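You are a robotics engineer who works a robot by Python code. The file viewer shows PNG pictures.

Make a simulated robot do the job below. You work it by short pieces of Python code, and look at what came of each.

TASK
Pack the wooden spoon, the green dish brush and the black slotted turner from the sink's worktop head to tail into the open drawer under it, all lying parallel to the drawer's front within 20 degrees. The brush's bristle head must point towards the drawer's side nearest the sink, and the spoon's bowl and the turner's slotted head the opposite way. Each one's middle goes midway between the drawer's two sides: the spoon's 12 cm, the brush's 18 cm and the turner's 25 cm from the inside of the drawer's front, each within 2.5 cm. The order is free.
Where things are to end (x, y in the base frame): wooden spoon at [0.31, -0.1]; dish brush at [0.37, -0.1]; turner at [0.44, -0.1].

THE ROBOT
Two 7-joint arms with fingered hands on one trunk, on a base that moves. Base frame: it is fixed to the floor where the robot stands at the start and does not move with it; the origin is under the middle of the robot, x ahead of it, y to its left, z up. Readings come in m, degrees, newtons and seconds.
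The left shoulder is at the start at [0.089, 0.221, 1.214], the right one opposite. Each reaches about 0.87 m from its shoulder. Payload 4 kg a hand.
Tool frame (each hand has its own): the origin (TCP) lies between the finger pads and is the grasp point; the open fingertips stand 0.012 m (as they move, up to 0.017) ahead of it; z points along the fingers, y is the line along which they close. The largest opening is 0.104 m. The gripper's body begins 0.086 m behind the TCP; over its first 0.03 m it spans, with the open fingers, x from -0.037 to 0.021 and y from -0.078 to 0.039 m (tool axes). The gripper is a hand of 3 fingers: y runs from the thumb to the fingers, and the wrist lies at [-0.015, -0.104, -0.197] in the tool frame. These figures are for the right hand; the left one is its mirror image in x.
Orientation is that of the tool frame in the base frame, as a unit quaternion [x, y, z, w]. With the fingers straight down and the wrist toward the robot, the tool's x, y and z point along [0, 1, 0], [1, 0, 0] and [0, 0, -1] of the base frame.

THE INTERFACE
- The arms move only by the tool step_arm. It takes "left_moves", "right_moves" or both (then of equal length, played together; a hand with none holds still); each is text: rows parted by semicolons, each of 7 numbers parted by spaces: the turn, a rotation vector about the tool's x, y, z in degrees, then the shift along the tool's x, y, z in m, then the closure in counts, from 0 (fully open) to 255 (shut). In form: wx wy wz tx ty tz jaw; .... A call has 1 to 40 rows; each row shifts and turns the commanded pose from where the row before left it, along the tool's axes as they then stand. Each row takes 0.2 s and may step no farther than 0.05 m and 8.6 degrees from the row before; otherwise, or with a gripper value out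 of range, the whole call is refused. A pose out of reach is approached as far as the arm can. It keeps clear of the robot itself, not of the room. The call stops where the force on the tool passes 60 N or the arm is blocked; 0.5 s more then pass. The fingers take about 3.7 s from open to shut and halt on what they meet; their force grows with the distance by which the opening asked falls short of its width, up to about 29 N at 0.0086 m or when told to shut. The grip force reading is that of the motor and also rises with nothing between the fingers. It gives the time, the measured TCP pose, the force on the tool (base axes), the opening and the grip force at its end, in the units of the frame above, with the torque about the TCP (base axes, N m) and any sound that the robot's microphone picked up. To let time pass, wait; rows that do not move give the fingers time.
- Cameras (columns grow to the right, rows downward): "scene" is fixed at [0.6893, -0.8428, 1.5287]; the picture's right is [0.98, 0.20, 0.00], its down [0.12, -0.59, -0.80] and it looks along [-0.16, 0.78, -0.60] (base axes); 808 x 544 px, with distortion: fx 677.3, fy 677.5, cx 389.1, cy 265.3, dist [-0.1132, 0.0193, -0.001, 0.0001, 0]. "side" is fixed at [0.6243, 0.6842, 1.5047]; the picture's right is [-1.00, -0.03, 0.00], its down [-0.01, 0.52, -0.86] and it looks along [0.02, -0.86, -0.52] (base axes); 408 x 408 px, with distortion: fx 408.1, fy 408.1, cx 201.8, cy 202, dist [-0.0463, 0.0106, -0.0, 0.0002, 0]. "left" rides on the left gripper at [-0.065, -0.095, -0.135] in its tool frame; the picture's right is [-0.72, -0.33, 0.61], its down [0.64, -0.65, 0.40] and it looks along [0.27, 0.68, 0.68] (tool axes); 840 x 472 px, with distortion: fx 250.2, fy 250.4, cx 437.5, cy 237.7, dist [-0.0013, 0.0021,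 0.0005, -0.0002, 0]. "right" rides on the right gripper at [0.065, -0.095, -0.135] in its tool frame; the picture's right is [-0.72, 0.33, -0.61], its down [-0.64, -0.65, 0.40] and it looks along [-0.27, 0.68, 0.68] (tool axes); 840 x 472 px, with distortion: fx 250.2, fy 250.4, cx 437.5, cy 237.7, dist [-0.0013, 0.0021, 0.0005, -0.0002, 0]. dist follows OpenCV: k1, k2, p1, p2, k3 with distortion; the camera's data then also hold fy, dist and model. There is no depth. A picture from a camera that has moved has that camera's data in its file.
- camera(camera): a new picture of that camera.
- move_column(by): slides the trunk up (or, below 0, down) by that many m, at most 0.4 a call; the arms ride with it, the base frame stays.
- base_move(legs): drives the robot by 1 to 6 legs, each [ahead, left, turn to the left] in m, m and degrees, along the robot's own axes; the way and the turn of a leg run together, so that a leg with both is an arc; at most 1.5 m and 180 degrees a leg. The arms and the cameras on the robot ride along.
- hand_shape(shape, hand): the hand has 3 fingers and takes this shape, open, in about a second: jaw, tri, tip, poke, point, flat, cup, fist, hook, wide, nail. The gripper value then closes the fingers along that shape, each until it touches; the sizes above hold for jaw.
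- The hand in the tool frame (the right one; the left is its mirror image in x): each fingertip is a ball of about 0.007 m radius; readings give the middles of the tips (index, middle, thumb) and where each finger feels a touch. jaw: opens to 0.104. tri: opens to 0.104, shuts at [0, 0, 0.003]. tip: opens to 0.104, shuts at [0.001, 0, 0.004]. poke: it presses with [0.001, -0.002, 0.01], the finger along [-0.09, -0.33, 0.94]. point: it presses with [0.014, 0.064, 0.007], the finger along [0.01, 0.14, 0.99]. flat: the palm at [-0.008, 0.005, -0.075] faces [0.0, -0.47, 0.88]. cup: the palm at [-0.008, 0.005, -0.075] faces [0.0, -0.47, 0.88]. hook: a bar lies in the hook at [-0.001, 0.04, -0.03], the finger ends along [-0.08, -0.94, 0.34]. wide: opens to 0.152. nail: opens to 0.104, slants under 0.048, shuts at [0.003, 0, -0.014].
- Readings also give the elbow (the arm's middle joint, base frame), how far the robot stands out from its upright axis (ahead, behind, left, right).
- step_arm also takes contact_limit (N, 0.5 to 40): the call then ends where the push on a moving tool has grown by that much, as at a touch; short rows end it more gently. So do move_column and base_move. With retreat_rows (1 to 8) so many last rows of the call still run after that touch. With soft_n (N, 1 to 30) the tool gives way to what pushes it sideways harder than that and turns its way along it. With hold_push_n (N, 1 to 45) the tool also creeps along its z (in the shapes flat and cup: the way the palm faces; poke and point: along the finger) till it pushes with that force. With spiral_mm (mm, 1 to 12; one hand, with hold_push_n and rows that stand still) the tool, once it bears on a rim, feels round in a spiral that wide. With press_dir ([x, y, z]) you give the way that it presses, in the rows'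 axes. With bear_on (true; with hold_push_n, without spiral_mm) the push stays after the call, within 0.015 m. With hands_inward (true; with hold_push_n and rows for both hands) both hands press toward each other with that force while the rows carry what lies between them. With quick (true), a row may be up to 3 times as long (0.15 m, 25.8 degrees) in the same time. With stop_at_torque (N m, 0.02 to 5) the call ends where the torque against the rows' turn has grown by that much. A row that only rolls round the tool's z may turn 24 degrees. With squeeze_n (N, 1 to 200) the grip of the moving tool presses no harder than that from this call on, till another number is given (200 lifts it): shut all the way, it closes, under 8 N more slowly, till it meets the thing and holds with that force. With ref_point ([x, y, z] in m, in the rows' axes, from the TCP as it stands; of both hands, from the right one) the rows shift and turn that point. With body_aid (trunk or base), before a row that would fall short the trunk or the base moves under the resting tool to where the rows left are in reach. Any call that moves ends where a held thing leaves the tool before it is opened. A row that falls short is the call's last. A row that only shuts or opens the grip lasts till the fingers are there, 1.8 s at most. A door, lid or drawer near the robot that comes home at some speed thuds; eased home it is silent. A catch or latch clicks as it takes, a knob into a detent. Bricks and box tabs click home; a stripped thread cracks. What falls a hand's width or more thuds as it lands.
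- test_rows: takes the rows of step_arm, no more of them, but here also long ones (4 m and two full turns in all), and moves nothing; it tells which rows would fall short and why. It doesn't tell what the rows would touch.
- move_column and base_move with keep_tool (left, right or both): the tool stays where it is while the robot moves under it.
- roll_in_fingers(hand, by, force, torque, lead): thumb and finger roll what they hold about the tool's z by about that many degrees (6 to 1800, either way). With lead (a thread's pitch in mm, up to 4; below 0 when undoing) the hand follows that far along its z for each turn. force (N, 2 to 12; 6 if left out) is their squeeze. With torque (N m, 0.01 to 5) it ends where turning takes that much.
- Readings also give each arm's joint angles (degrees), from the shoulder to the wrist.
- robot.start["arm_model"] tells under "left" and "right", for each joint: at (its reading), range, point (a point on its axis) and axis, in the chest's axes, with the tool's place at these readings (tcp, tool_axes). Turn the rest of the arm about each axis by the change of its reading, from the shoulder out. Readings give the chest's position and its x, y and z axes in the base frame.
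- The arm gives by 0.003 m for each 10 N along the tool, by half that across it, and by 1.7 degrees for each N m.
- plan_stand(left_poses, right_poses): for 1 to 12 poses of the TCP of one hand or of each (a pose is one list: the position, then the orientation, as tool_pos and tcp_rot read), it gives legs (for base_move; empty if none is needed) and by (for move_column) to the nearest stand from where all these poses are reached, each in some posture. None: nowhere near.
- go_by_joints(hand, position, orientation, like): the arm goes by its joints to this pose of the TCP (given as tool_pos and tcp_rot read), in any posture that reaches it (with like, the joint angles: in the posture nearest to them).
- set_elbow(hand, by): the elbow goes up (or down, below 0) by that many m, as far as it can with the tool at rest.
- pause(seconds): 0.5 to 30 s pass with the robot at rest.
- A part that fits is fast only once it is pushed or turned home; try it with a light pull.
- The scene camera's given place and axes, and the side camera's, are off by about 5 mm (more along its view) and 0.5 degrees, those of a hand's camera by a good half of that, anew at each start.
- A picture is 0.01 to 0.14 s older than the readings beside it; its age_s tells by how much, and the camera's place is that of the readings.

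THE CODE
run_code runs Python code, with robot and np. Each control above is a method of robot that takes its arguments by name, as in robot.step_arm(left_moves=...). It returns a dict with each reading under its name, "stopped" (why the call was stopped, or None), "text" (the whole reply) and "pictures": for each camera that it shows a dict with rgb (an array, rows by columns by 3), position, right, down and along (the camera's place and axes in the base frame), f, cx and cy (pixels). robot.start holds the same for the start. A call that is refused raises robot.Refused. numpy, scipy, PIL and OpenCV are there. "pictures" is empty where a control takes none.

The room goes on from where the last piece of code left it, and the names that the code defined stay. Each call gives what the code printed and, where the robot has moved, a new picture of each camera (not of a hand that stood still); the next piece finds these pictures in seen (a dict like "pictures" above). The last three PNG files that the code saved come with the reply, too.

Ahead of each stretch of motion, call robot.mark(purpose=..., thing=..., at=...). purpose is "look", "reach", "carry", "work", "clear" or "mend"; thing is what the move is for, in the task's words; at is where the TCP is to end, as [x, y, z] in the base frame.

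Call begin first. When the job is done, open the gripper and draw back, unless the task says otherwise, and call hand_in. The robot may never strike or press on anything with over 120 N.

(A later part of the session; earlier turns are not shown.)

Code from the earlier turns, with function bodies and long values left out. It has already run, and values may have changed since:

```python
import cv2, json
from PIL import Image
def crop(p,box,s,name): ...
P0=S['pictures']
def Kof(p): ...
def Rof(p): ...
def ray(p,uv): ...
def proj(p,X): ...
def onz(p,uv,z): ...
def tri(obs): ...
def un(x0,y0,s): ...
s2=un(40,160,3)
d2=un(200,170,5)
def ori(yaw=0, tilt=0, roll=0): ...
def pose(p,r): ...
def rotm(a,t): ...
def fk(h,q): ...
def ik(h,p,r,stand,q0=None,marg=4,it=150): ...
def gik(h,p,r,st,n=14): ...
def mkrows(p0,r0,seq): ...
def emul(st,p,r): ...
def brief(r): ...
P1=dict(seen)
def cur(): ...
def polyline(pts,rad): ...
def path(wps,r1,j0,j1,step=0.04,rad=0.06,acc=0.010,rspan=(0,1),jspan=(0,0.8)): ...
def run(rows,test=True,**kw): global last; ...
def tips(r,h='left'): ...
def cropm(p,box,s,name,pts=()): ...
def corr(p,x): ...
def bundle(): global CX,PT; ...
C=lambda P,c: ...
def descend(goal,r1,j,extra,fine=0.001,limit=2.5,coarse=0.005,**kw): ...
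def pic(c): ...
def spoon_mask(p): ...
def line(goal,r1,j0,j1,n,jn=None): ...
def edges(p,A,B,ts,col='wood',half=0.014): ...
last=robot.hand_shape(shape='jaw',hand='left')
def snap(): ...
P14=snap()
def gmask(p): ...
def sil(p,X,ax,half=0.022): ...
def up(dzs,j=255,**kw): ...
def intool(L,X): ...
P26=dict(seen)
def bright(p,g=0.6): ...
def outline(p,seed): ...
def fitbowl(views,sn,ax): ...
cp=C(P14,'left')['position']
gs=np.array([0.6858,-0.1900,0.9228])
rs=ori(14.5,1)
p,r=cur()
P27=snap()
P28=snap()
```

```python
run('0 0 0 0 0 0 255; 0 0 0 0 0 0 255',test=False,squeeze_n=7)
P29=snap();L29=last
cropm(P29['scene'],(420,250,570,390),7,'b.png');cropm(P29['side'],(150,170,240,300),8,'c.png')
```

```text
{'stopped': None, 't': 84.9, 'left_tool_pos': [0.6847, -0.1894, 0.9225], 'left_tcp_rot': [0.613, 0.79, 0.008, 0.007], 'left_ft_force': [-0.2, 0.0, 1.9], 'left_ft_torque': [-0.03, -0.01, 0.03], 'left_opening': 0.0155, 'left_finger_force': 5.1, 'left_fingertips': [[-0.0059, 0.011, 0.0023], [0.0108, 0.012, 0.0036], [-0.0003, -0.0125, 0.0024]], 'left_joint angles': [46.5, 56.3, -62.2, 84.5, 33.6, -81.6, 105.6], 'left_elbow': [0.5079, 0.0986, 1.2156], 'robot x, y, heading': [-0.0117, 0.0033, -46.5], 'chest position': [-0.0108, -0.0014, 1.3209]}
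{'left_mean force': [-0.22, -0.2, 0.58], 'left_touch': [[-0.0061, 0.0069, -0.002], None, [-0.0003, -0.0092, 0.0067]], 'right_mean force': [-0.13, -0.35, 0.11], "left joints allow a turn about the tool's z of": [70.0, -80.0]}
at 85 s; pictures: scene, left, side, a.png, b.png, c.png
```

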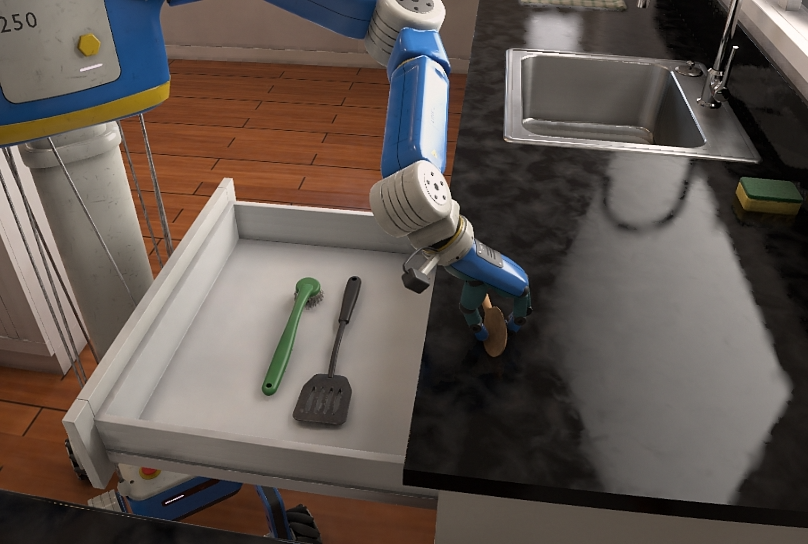

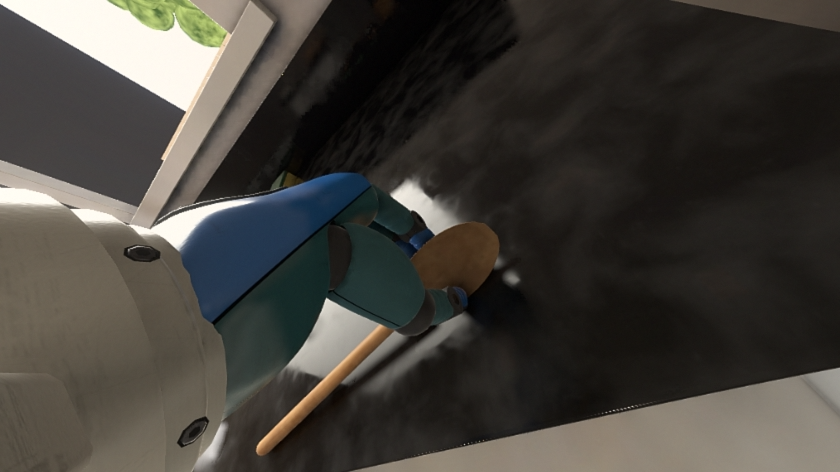

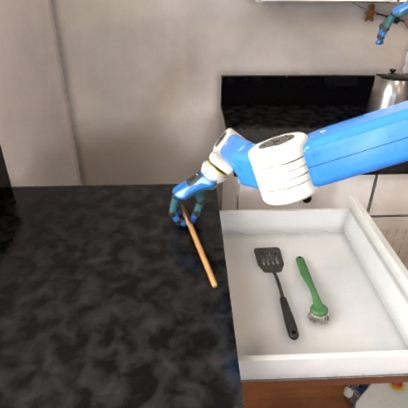

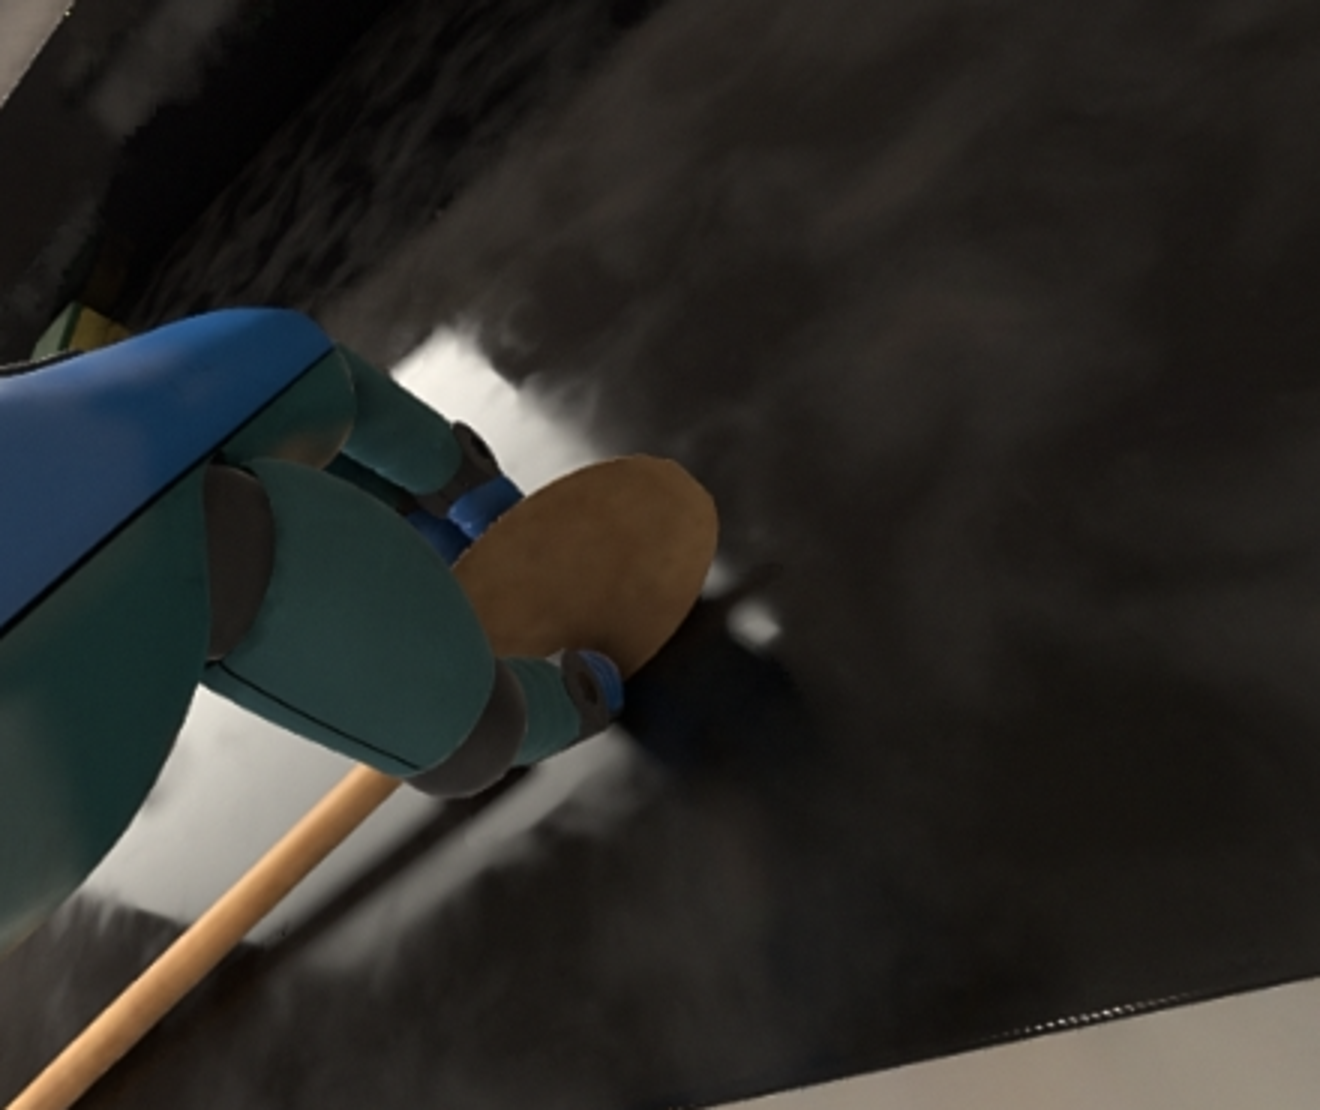

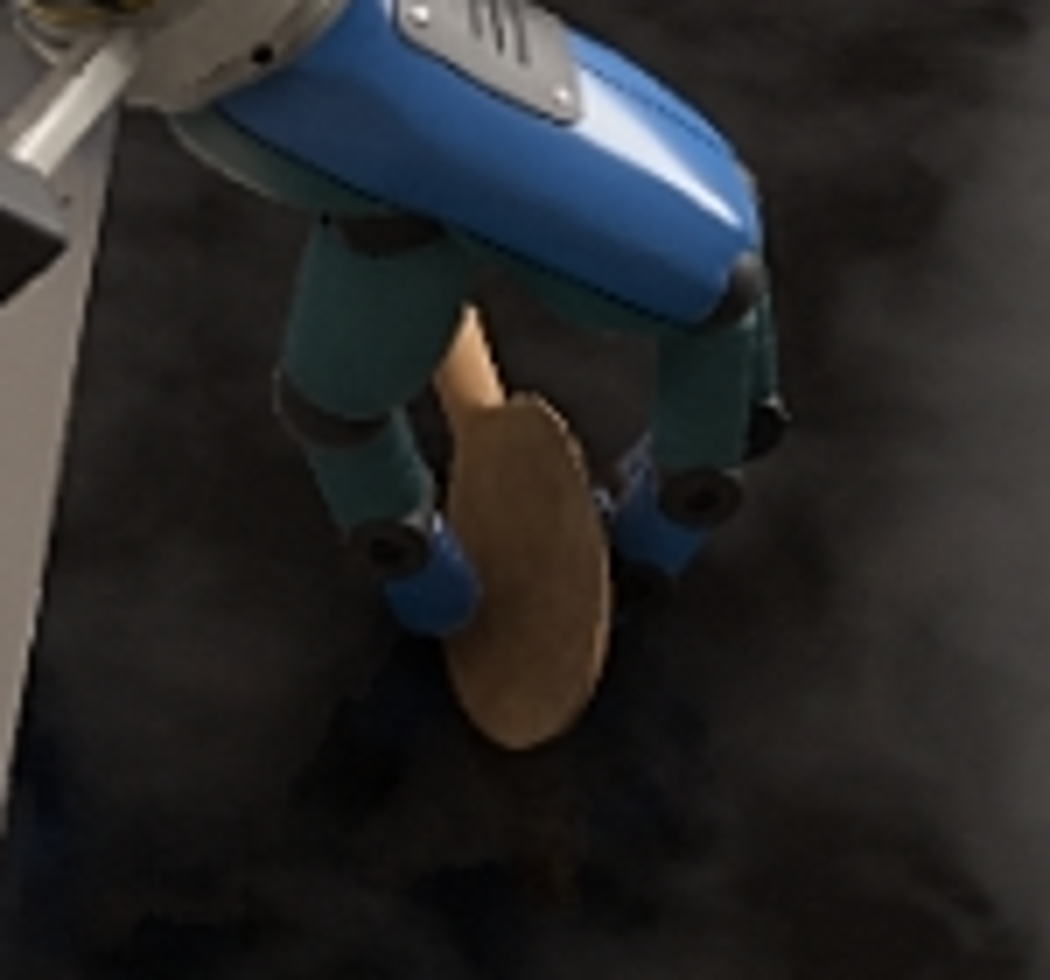

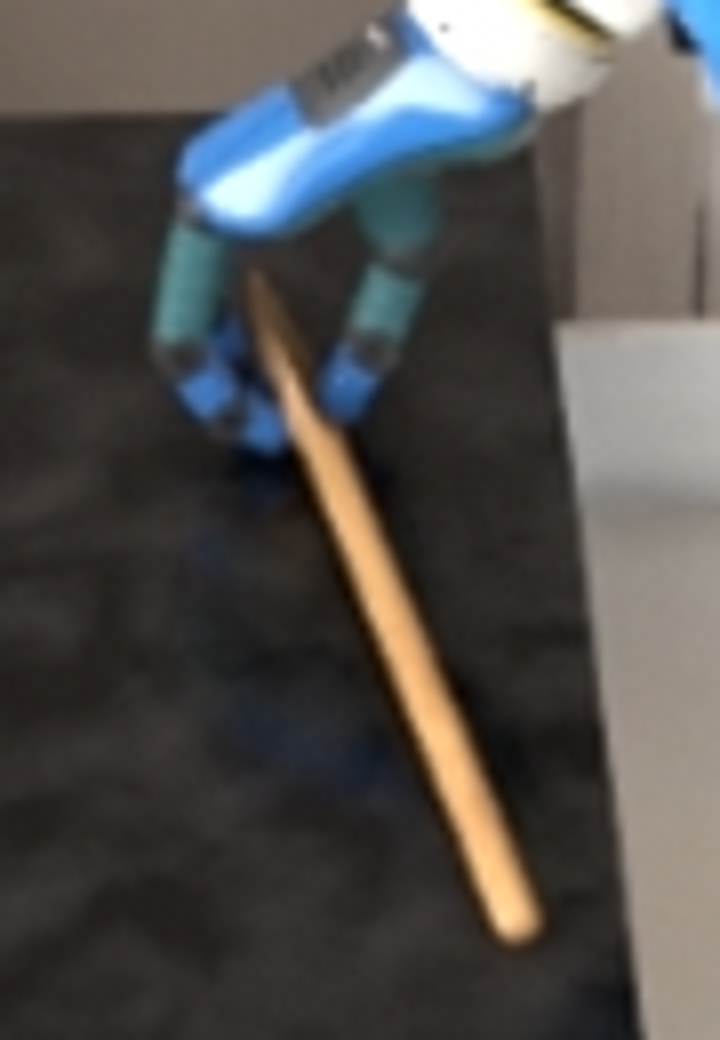

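```python
run('0 0 0 0 0 0 255; 0 0 0 0 0 0 255',test=False,squeeze_n=14)
P30=snap();L30=last
cropm(P30['scene'],(420,250,570,390),7,'b.png');cropm(P30['side'],(150,170,240,300),8,'c.png')
```

```text
{'stopped': None, 't': 85.8, 'left_tool_pos': [0.6845, -0.1895, 0.9227], 'left_tcp_rot': [0.613, 0.79, 0.008, 0.007], 'left_ft_force': [-0.3, 0.0, 2.2], 'left_ft_torque': [0.0, 0.02, 0.0], 'left_opening': 0.0096, 'left_finger_force': 7.0, 'left_fingertips': [[-0.0051, 0.0094, 0.0024], [0.0115, 0.0092, 0.0024], [-0.0011, -0.0107, 0.0023]], 'left_joint angles': [46.6, 56.4, -62.3, 84.5, 33.7, -81.6, 105.6], 'left_elbow': [0.5055, 0.0994, 1.217], 'robot x, y, heading': [-0.0118, 0.0033, -46.5], 'chest position': [-0.0124, -0.001, 1.3215]}
{'left_mean force': [-0.81, -0.34, 1.72], 'left_touch': [[-0.0057, 0.0032, 0.0011], [0.0116, 0.0037, -0.0002], [-0.0001, -0.0067, 0.0059]], 'right_mean force': [-0.15, 0.08, 0.03], "left joints allow a turn about the tool's z of": [70.0, -80.0]}
at 86 s; pictures: scene, left, side, a.png, b.png, c.png
```

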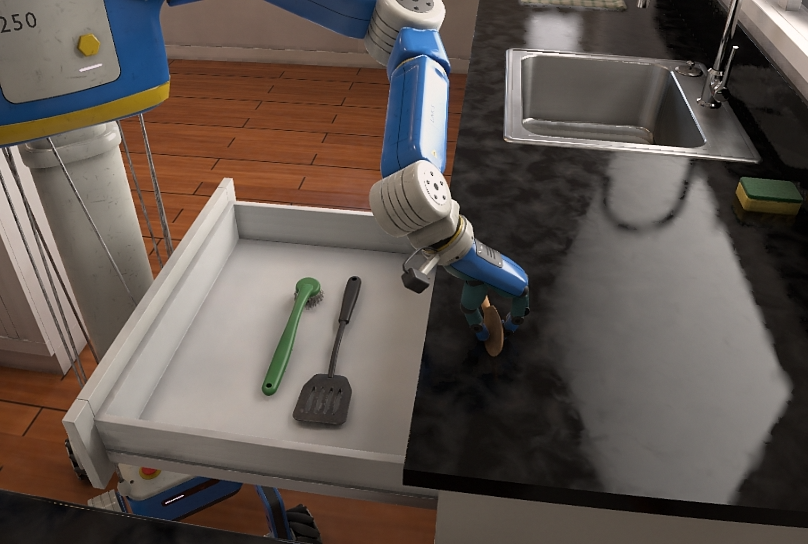

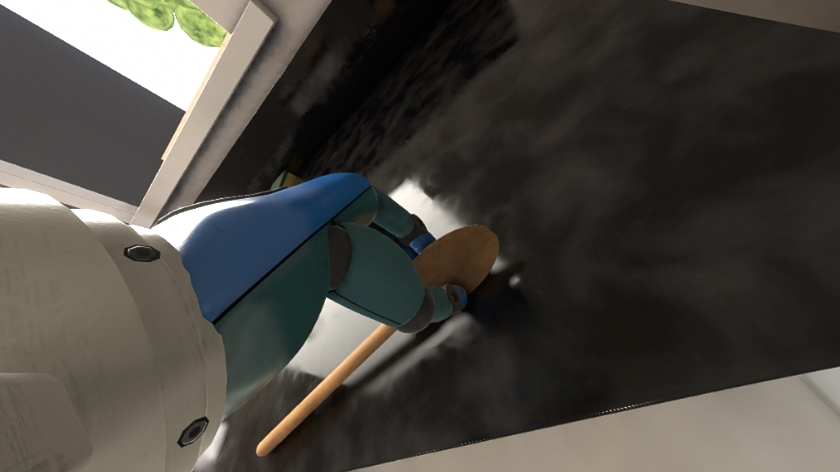

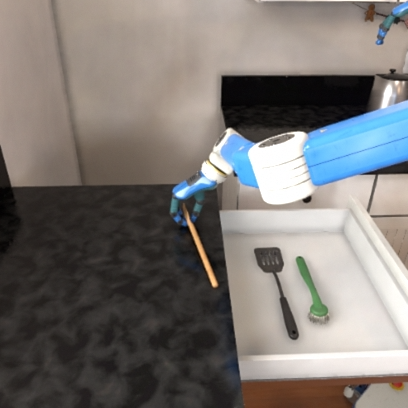

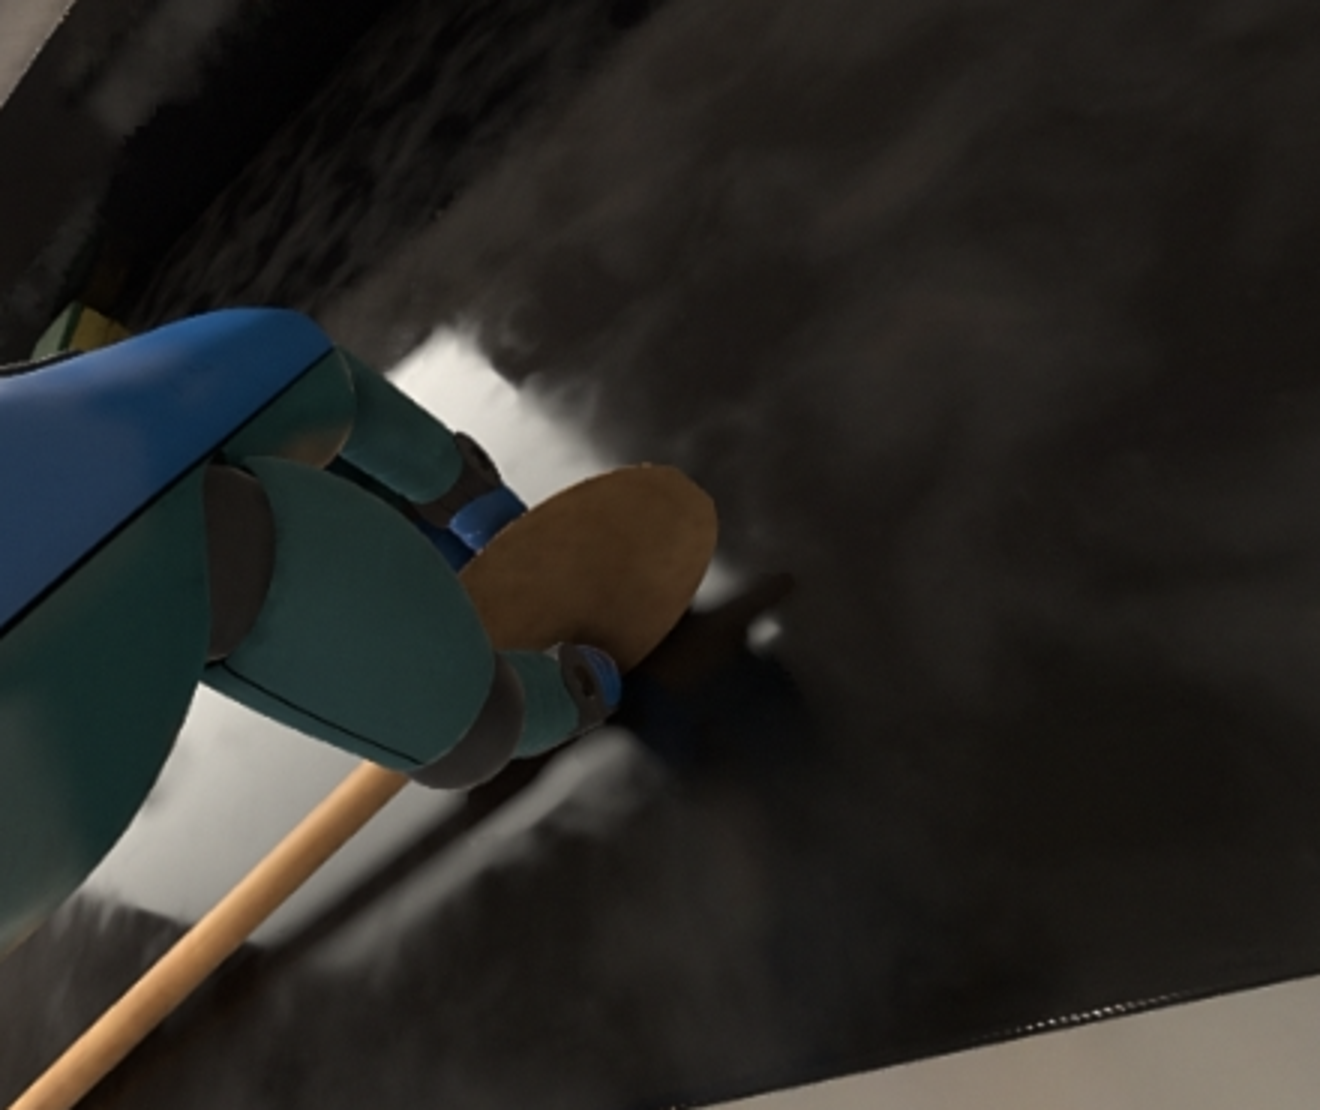

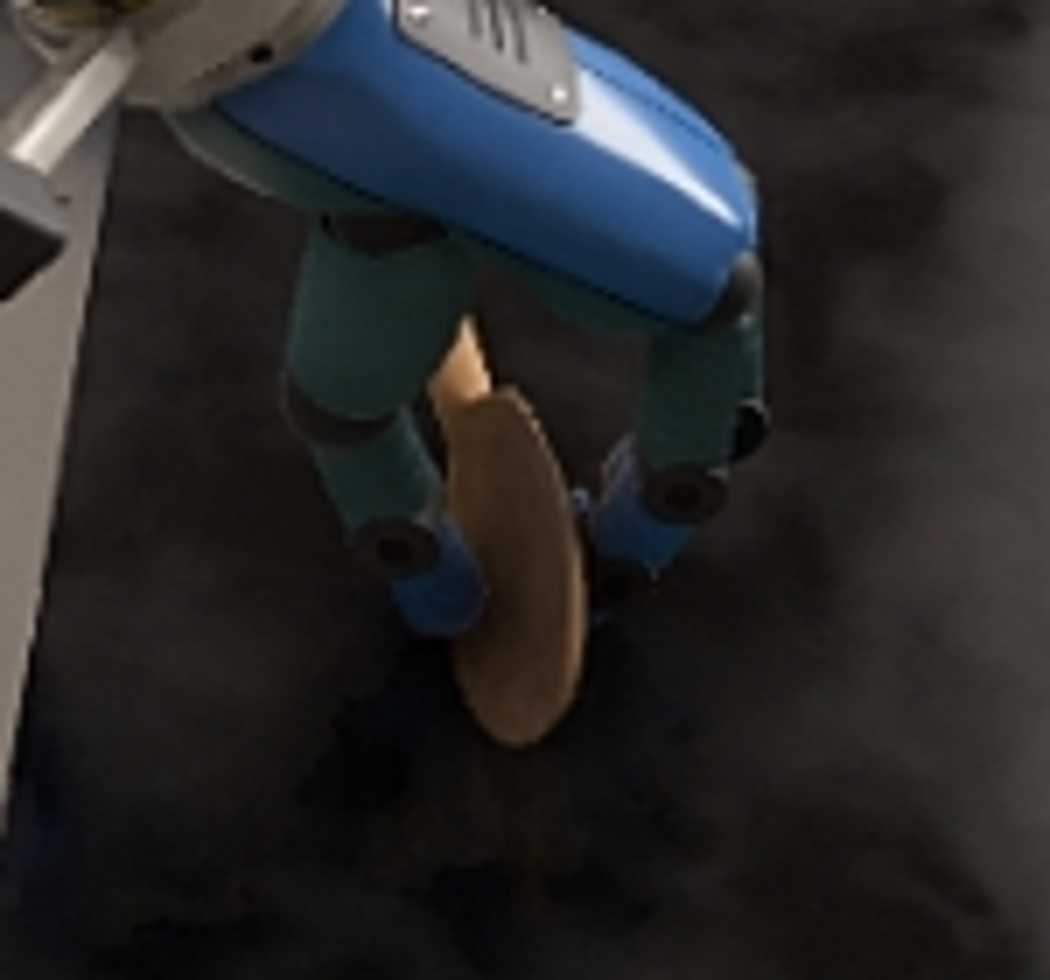

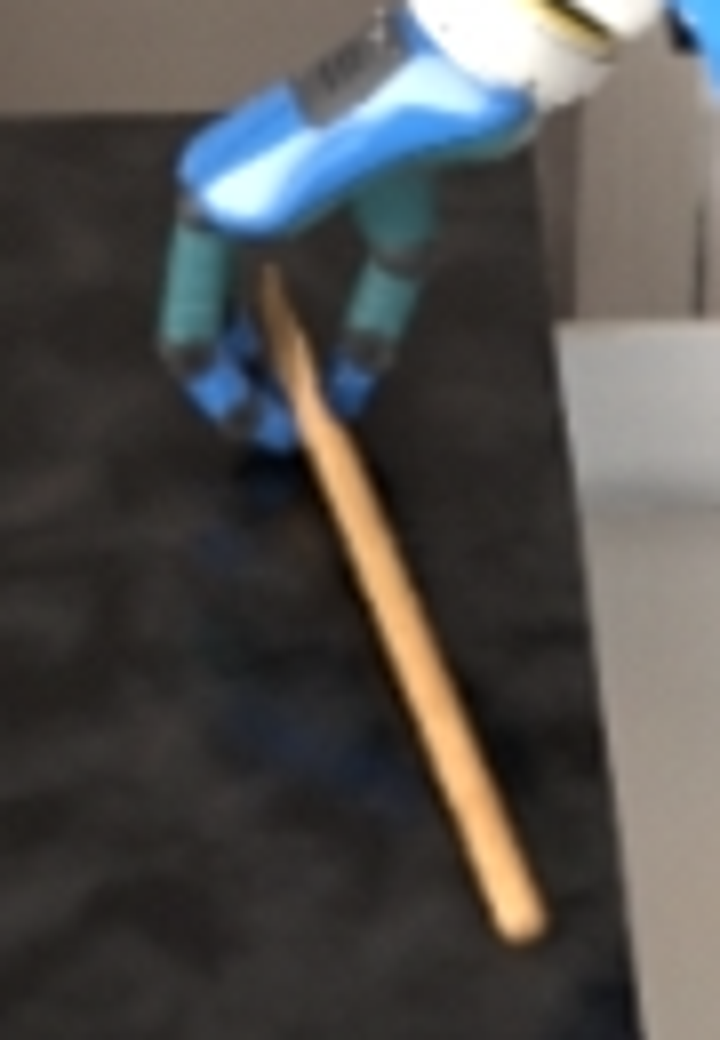

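```python
robot.mark(purpose='carry',thing='wooden spoon',at=[0.31,-0.21,0.782])
p,r=cur()
run(line(p+[0,0,0.012],ori(14.5,1,2),255,255,4),test=False)
P31=snap();L31=last
cropm(P31['scene'],(420,250,570,390),7,'b.png');cropm(P31['side'],(150,170,240,300),8,'c.png')
```

```text
{'stopped': None, 't': 87.1, 'left_tool_pos': [0.6855, -0.1884, 0.9336], 'left_tcp_rot': [0.612, 0.791, 0.014, -0.008], 'left_ft_force': [-0.2, 0.4, -0.8], 'left_ft_torque': [-0.01, -0.04, 0.04], 'left_opening': 0.0047, 'left_finger_force': 14.5, 'left_fingertips': [[-0.0055, 0.0061, 0.0026], [0.0115, 0.007, 0.0026], [-0.0007, -0.0083, 0.0014]], 'left_joint angles': [47.8, 56.6, -61.9, 84.6, 35.4, -83.9, 103.7], 'left_elbow': [0.51, 0.0947, 1.2215], 'robot x, y, heading': [-0.0118, 0.0033, -46.5], 'chest position': [-0.0117, -0.0017, 1.3208]}
{'left_touch': [[-0.0066, 0.0026, 0.0026], [0.0113, 0.0013, 0.0018], [-0.0004, -0.0032, 0.0019]], "left joints allow a turn about the tool's z of": [70.0, -80.0]}
at 87 s; pictures: scene, left, side, a.png, b.png, c.png
```

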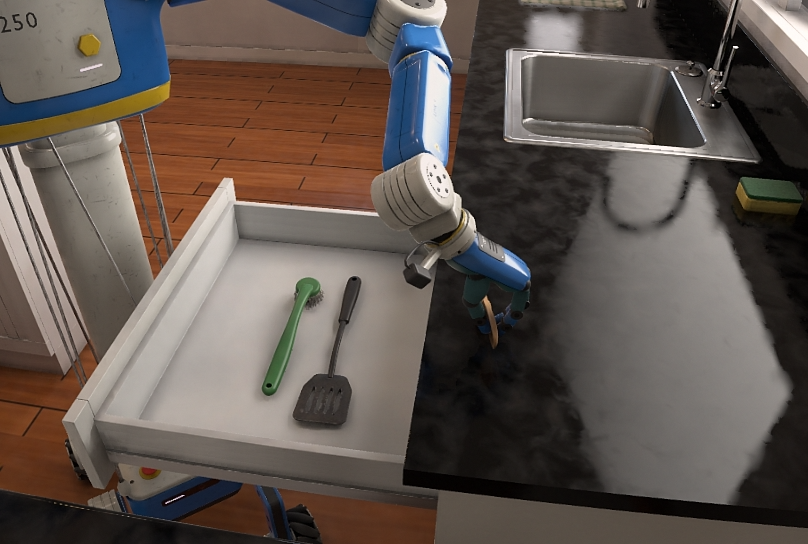

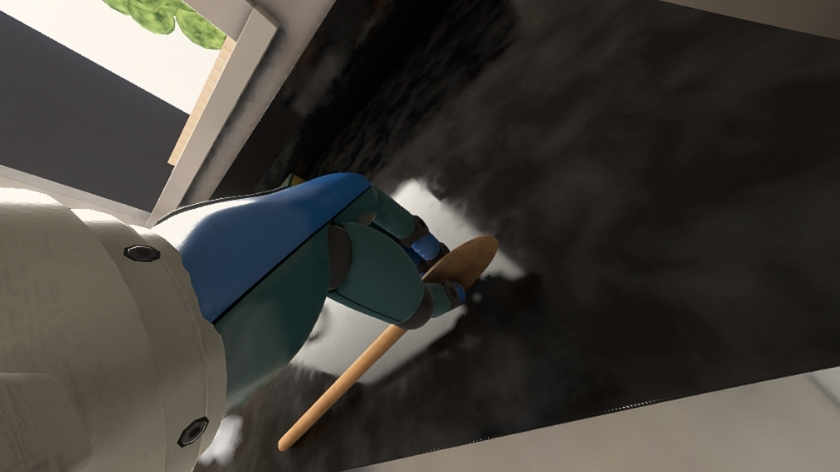

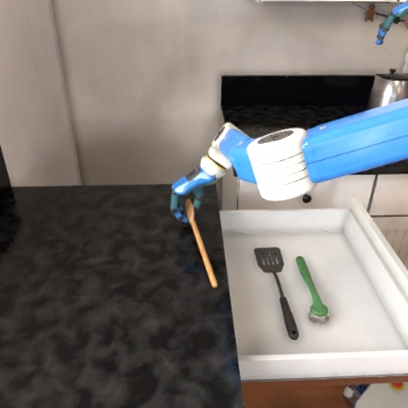

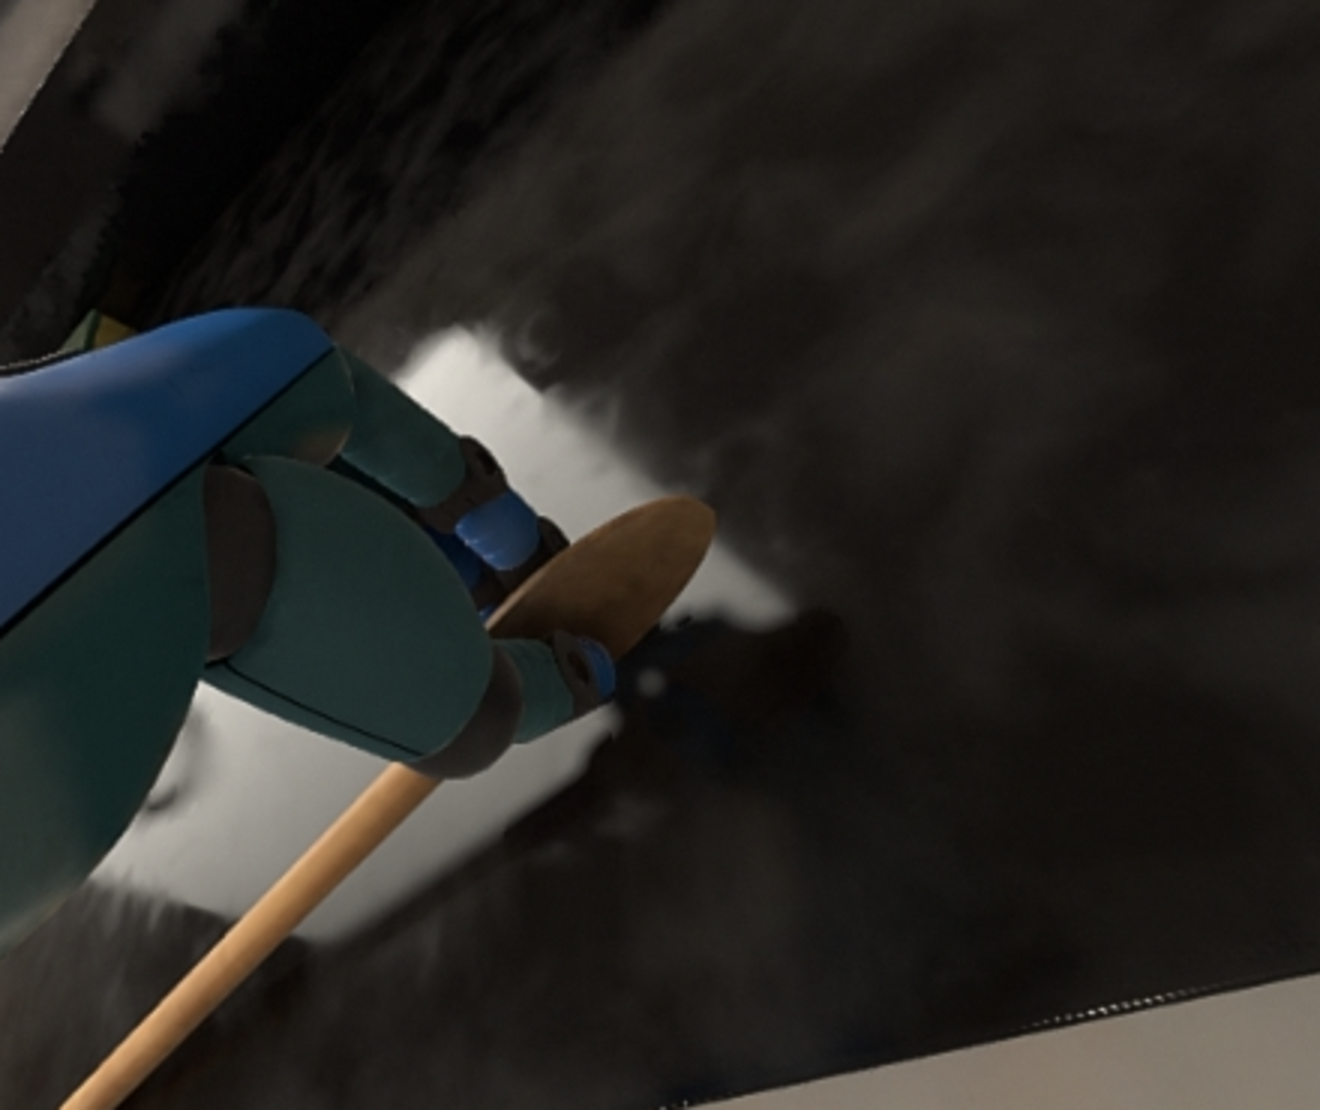

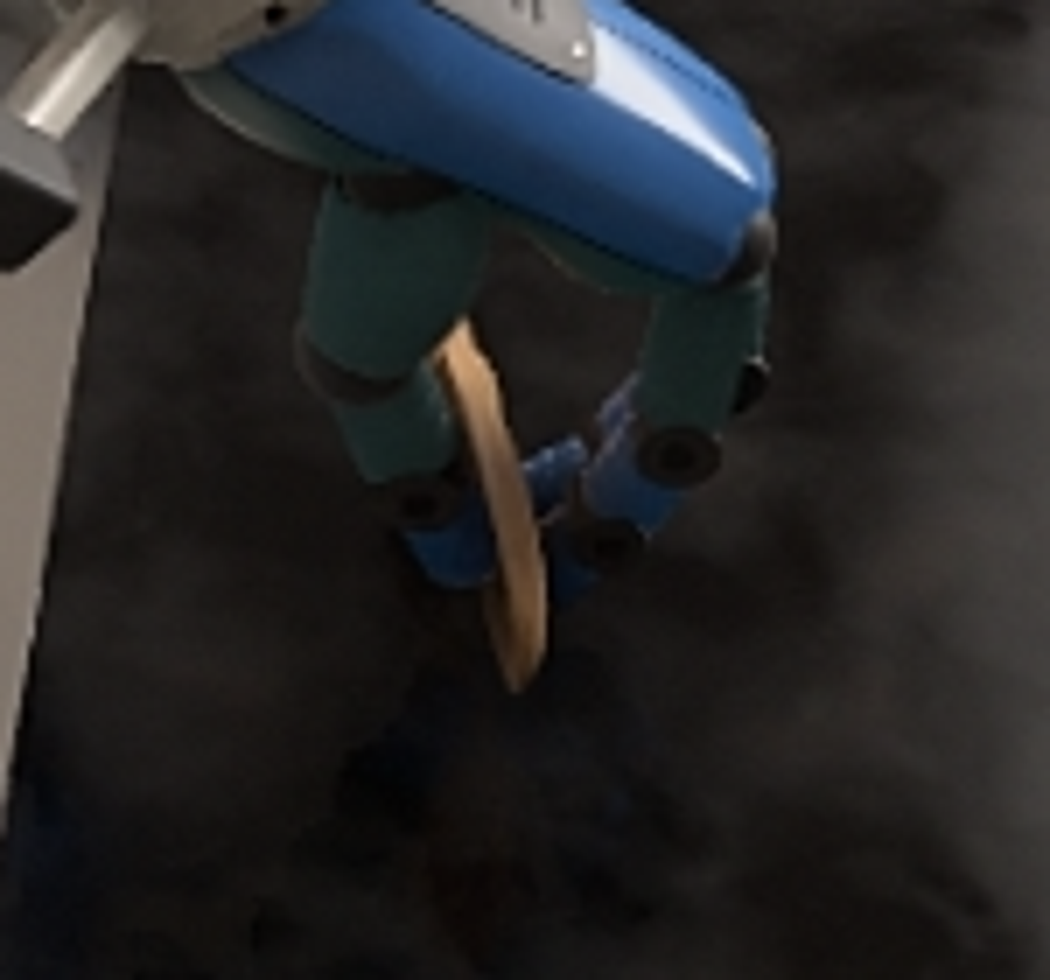

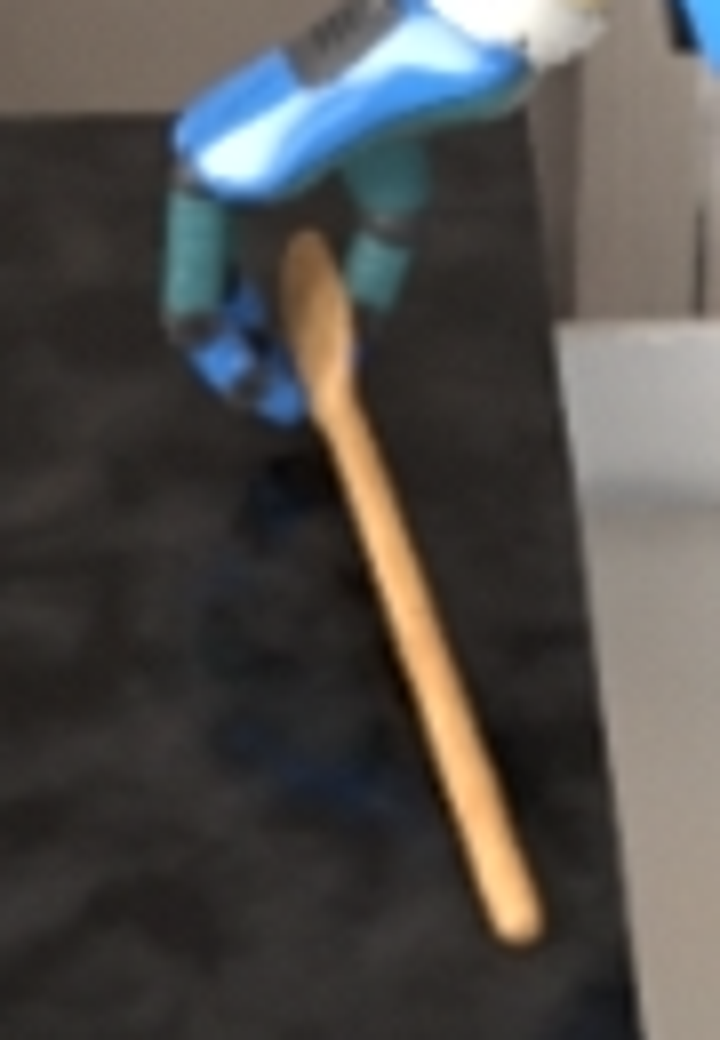

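```python
p,r=cur()
seq=[(p+[0,0,z],ori(14.5,1,a),255) for z,a in ((0.006,3),(0.018,5),(0.031,7),(0.04,8))]
run(mkrows(p,r,seq),test=False,squeeze_n=20)
P32=snap();L32=last
cropm(P32['scene'],(420,190,570,370),6,'b.png');cropm(P32['side'],(150,160,240,300),8,'c.png');cropm(P32['left'],(230,190,560,472),4,'a.png')
```

```text
{'stopped': None, 't': 88.3, 'left_tool_pos': [0.6851, -0.1894, 0.9752], 'left_tcp_rot': [0.611, 0.788, 0.05, -0.052], 'left_ft_force': [-0.5, 0.3, -0.8], 'left_ft_torque': [-0.02, -0.02, 0.01], 'left_opening': 0.0018, 'left_finger_force': 19.8, 'left_fingertips': [[-0.0045, 0.0058, 0.0033], [0.0102, 0.0059, 0.0046], [0.0004, -0.0081, 0.0018]], 'left_joint angles': [52.6, 56.1, -61.5, 83.8, 38.9, -92.4, 97.6], 'left_elbow': [0.5169, 0.0815, 1.2416], 'robot x, y, heading': [-0.0118, 0.0033, -46.5], 'chest position': [-0.0117, -0.0018, 1.3208]}
{'left_touch': [[-0.0043, 0.0019, 0.0013], [0.0107, 0.0013, 0.0024], [0.0011, -0.0028, 0.0015]], "left joints allow a turn about the tool's z of": [150.0, -70.0]}
at 88 s; pictures: scene, left, side, b.png, c.png, a.png
```

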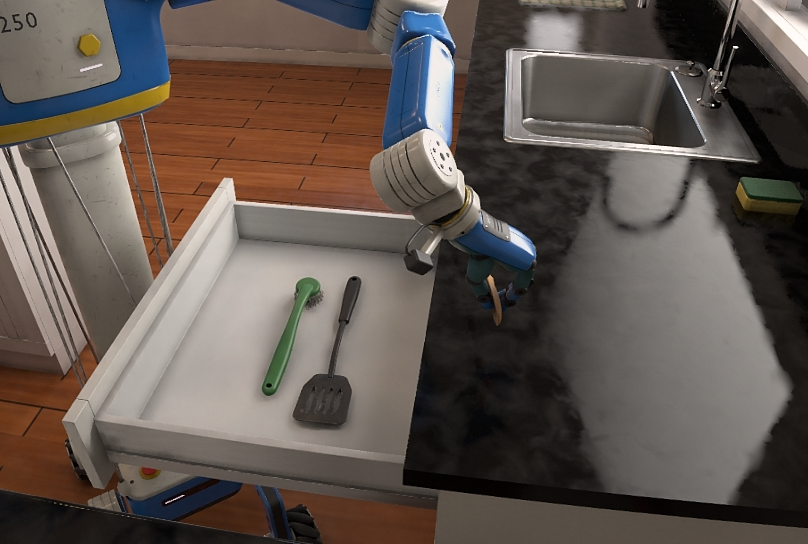

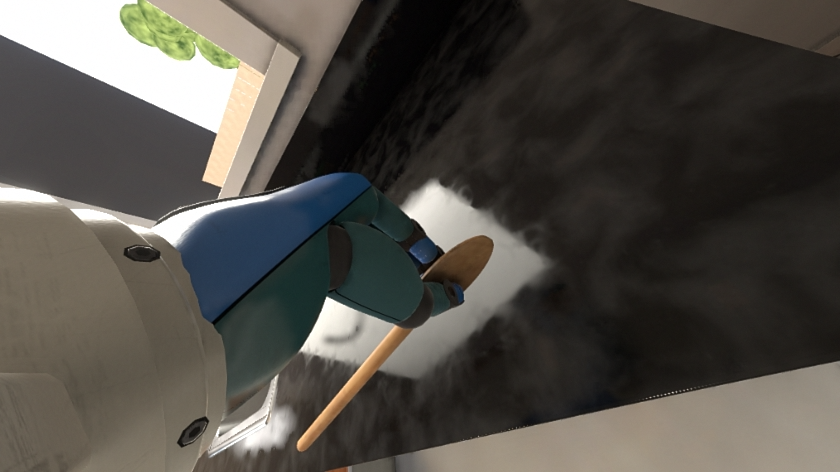

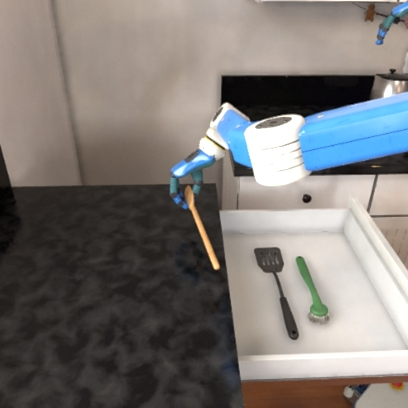

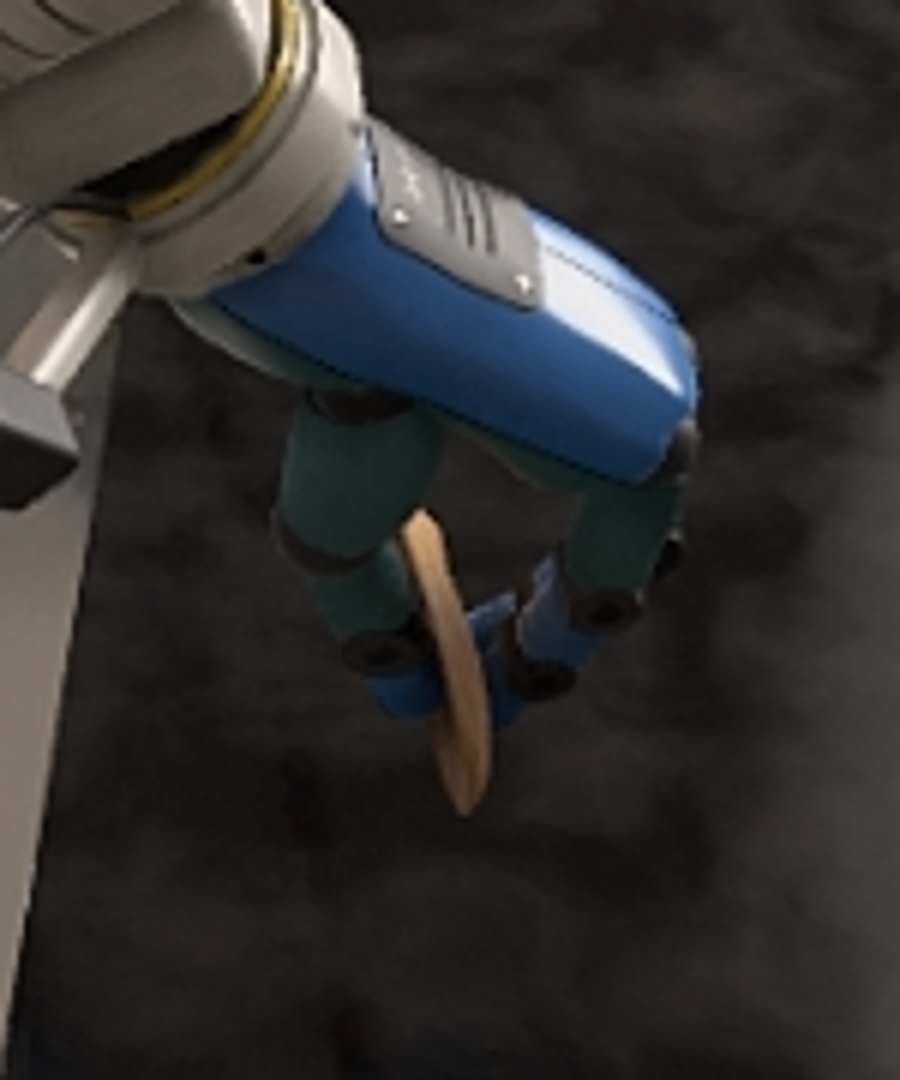

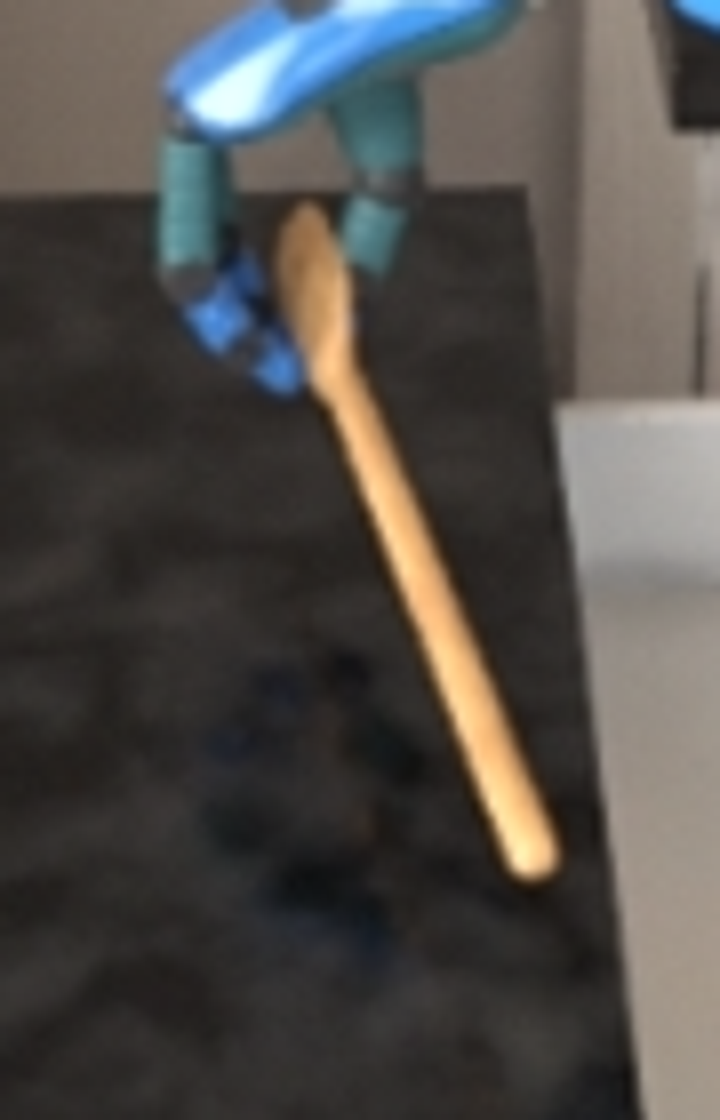

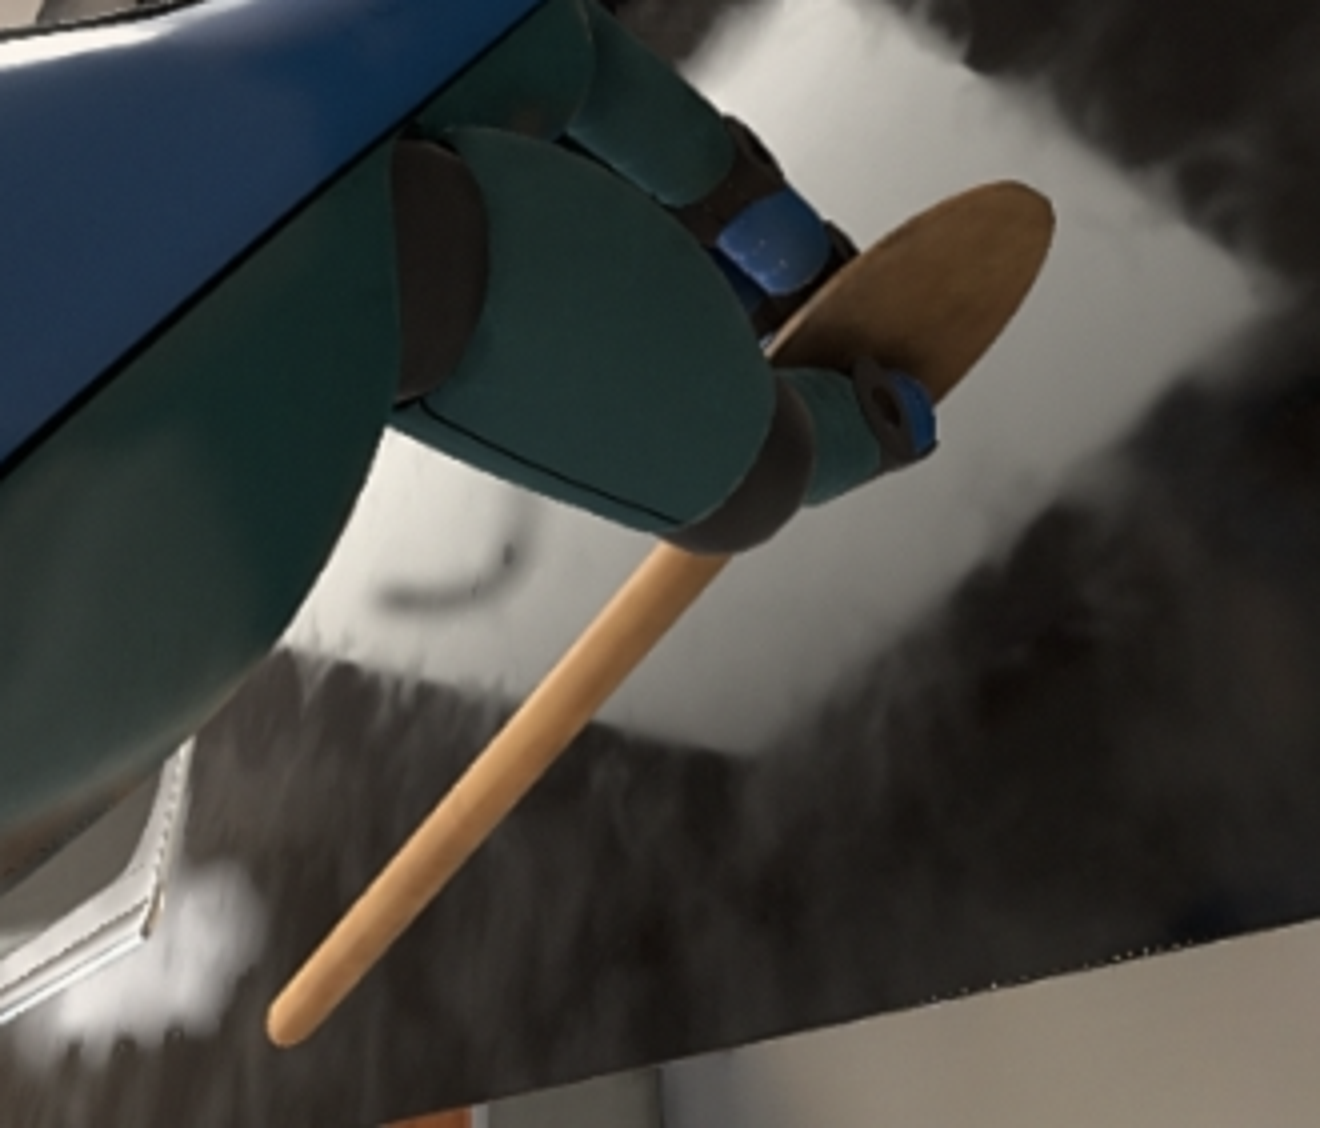

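```python
e1,er=tri([(C(P31,'left'),(284,444.5)),(C(P31,'side'),un(150,170,8)(517,920))]);print(e1,er,intool(L31,e1))
e2,er=tri([(C(P32,'left'),un(230,190,4)(291,1021)),(C(P32,'side'),un(150,160,8)(532,857))]);print(e2,er,intool(L32,e2))
t1,er=tri([(C(P31,'left'),un(260,70,3)(708,508)),(C(P31,'scene'),un(420,250,7)(518,680))]);print(t1,er,intool(L31,t1))
t2_,er=tri([(C(P32,'left'),un(230,190,4)(1040,192)),(C(P32,'scene'),un(420,190,6)(467,803))]);print(t2_,er,intool(L32,t2_))
for L,e,t in ((L31,e1,t1),(L32,e2,t2_)):
    d=intool(L,e)-intool(L,t);print(np.linalg.norm(d),'droop',np.degrees(np.arctan2(d[2],d[0])),'yaw',np.degrees(np.arctan2(-d[1],d[0])))
```

```text
[0.61526815 0.04673171 0.91942555] [array([ 0.1, -0.5]), array([0.2, 0. ])] [ 0.24470421 -0.00916454  0.02135906]
[0.61216414 0.04646632 0.96748198] [array([ 0.1, -0.5]), array([0.2, 0. ])] [ 0.24296832 -0.01228206  0.04275131]
[ 0.69049055 -0.235652    0.94415951] [array([2.7, 1.2]), array([ 1., -1.])] [-0.0466548  -0.00689378 -0.01204017]
[ 0.69089575 -0.23588461  0.98249597] [array([2.3, 0.8]), array([ 0.7, -0.9])] [-0.04493412 -0.00580084 -0.01396123]
0.29327586971351804 droop 6.539417491868108 yaw 0.44653716085691275
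0.2935066163420299 droop 11.14374874354536 yaw 1.2896155199164276
at 88 s; pictures: none, as the robot has not moved
```

```python
axs=(e2-t2_)/np.linalg.norm(e2-t2_);h=np.cross(axs,[0,0,1]);h/=np.linalg.norm(h);v=np.cross(h,axs)
c0=t2_+axs*0.039
def overlay(p,box,s,name):
    a=np.array(Image.fromarray(bright(p)['rgb']).crop(box).resize(((box[2]-box[0])*s,(box[3]-box[1])*s),Image.BICUBIC))
    for ro,colr in ((85,(255,0,0)),(97,(0,255,0)),(110,(0,128,255))):
        w=h*np.cos(np.radians(ro))+v*np.sin(np.radians(ro));t=np.linspace(0,2*np.pi,60)[:,None]
        uv=(proj(p,c0+0.0435*np.cos(t)*axs+0.024*np.sin(t)*w)+.5-box[:2])*s
        cv2.polylines(a,[uv.astype(np.int32)],True,colr,1)
    Image.fromarray(a).save(name)
overlay(C(P32,'left'),(390,210,520,330),8,'a.png');overlay(C(P32,'scene'),(460,260,540,340),10,'b.png')
p,r=cur()
for tl,ro in ((-20,14),(-25,16),(-25,10)):
    rows=path([[0.56,-0.20,0.995],[0.31,-0.207,0.95],[0.297,-0.207,0.87],[0.297,-0.207,0.785]],ori(0,tl,ro),255,255,step=0.045,rad=0.06,acc=0.012,rspan=(0,0.75))
    print(rows.count(';')+1,robot.test_rows(left_moves=rows)['text'])
```

```text
15 every row is in reach
left fingertips at the last pose, as now bent (base frame): [[0.302, -0.211, 0.779], [0.302, -0.196, 0.782], [0.29, -0.208, 0.785]]
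15 every row is in reach
left fingertips at the last pose, as now bent (base frame): [[0.302, -0.21, 0.779], [0.301, -0.196, 0.782], [0.29, -0.208, 0.786]]
15 every row is in reach
left fingertips at the last pose, as now bent (base frame): [[0.302, -0.211, 0.779], [0.302, -0.196, 0.781], [0.29, -0.208, 0.786]]
at 88 s; pictures: scene, side, a.png, b.png
```

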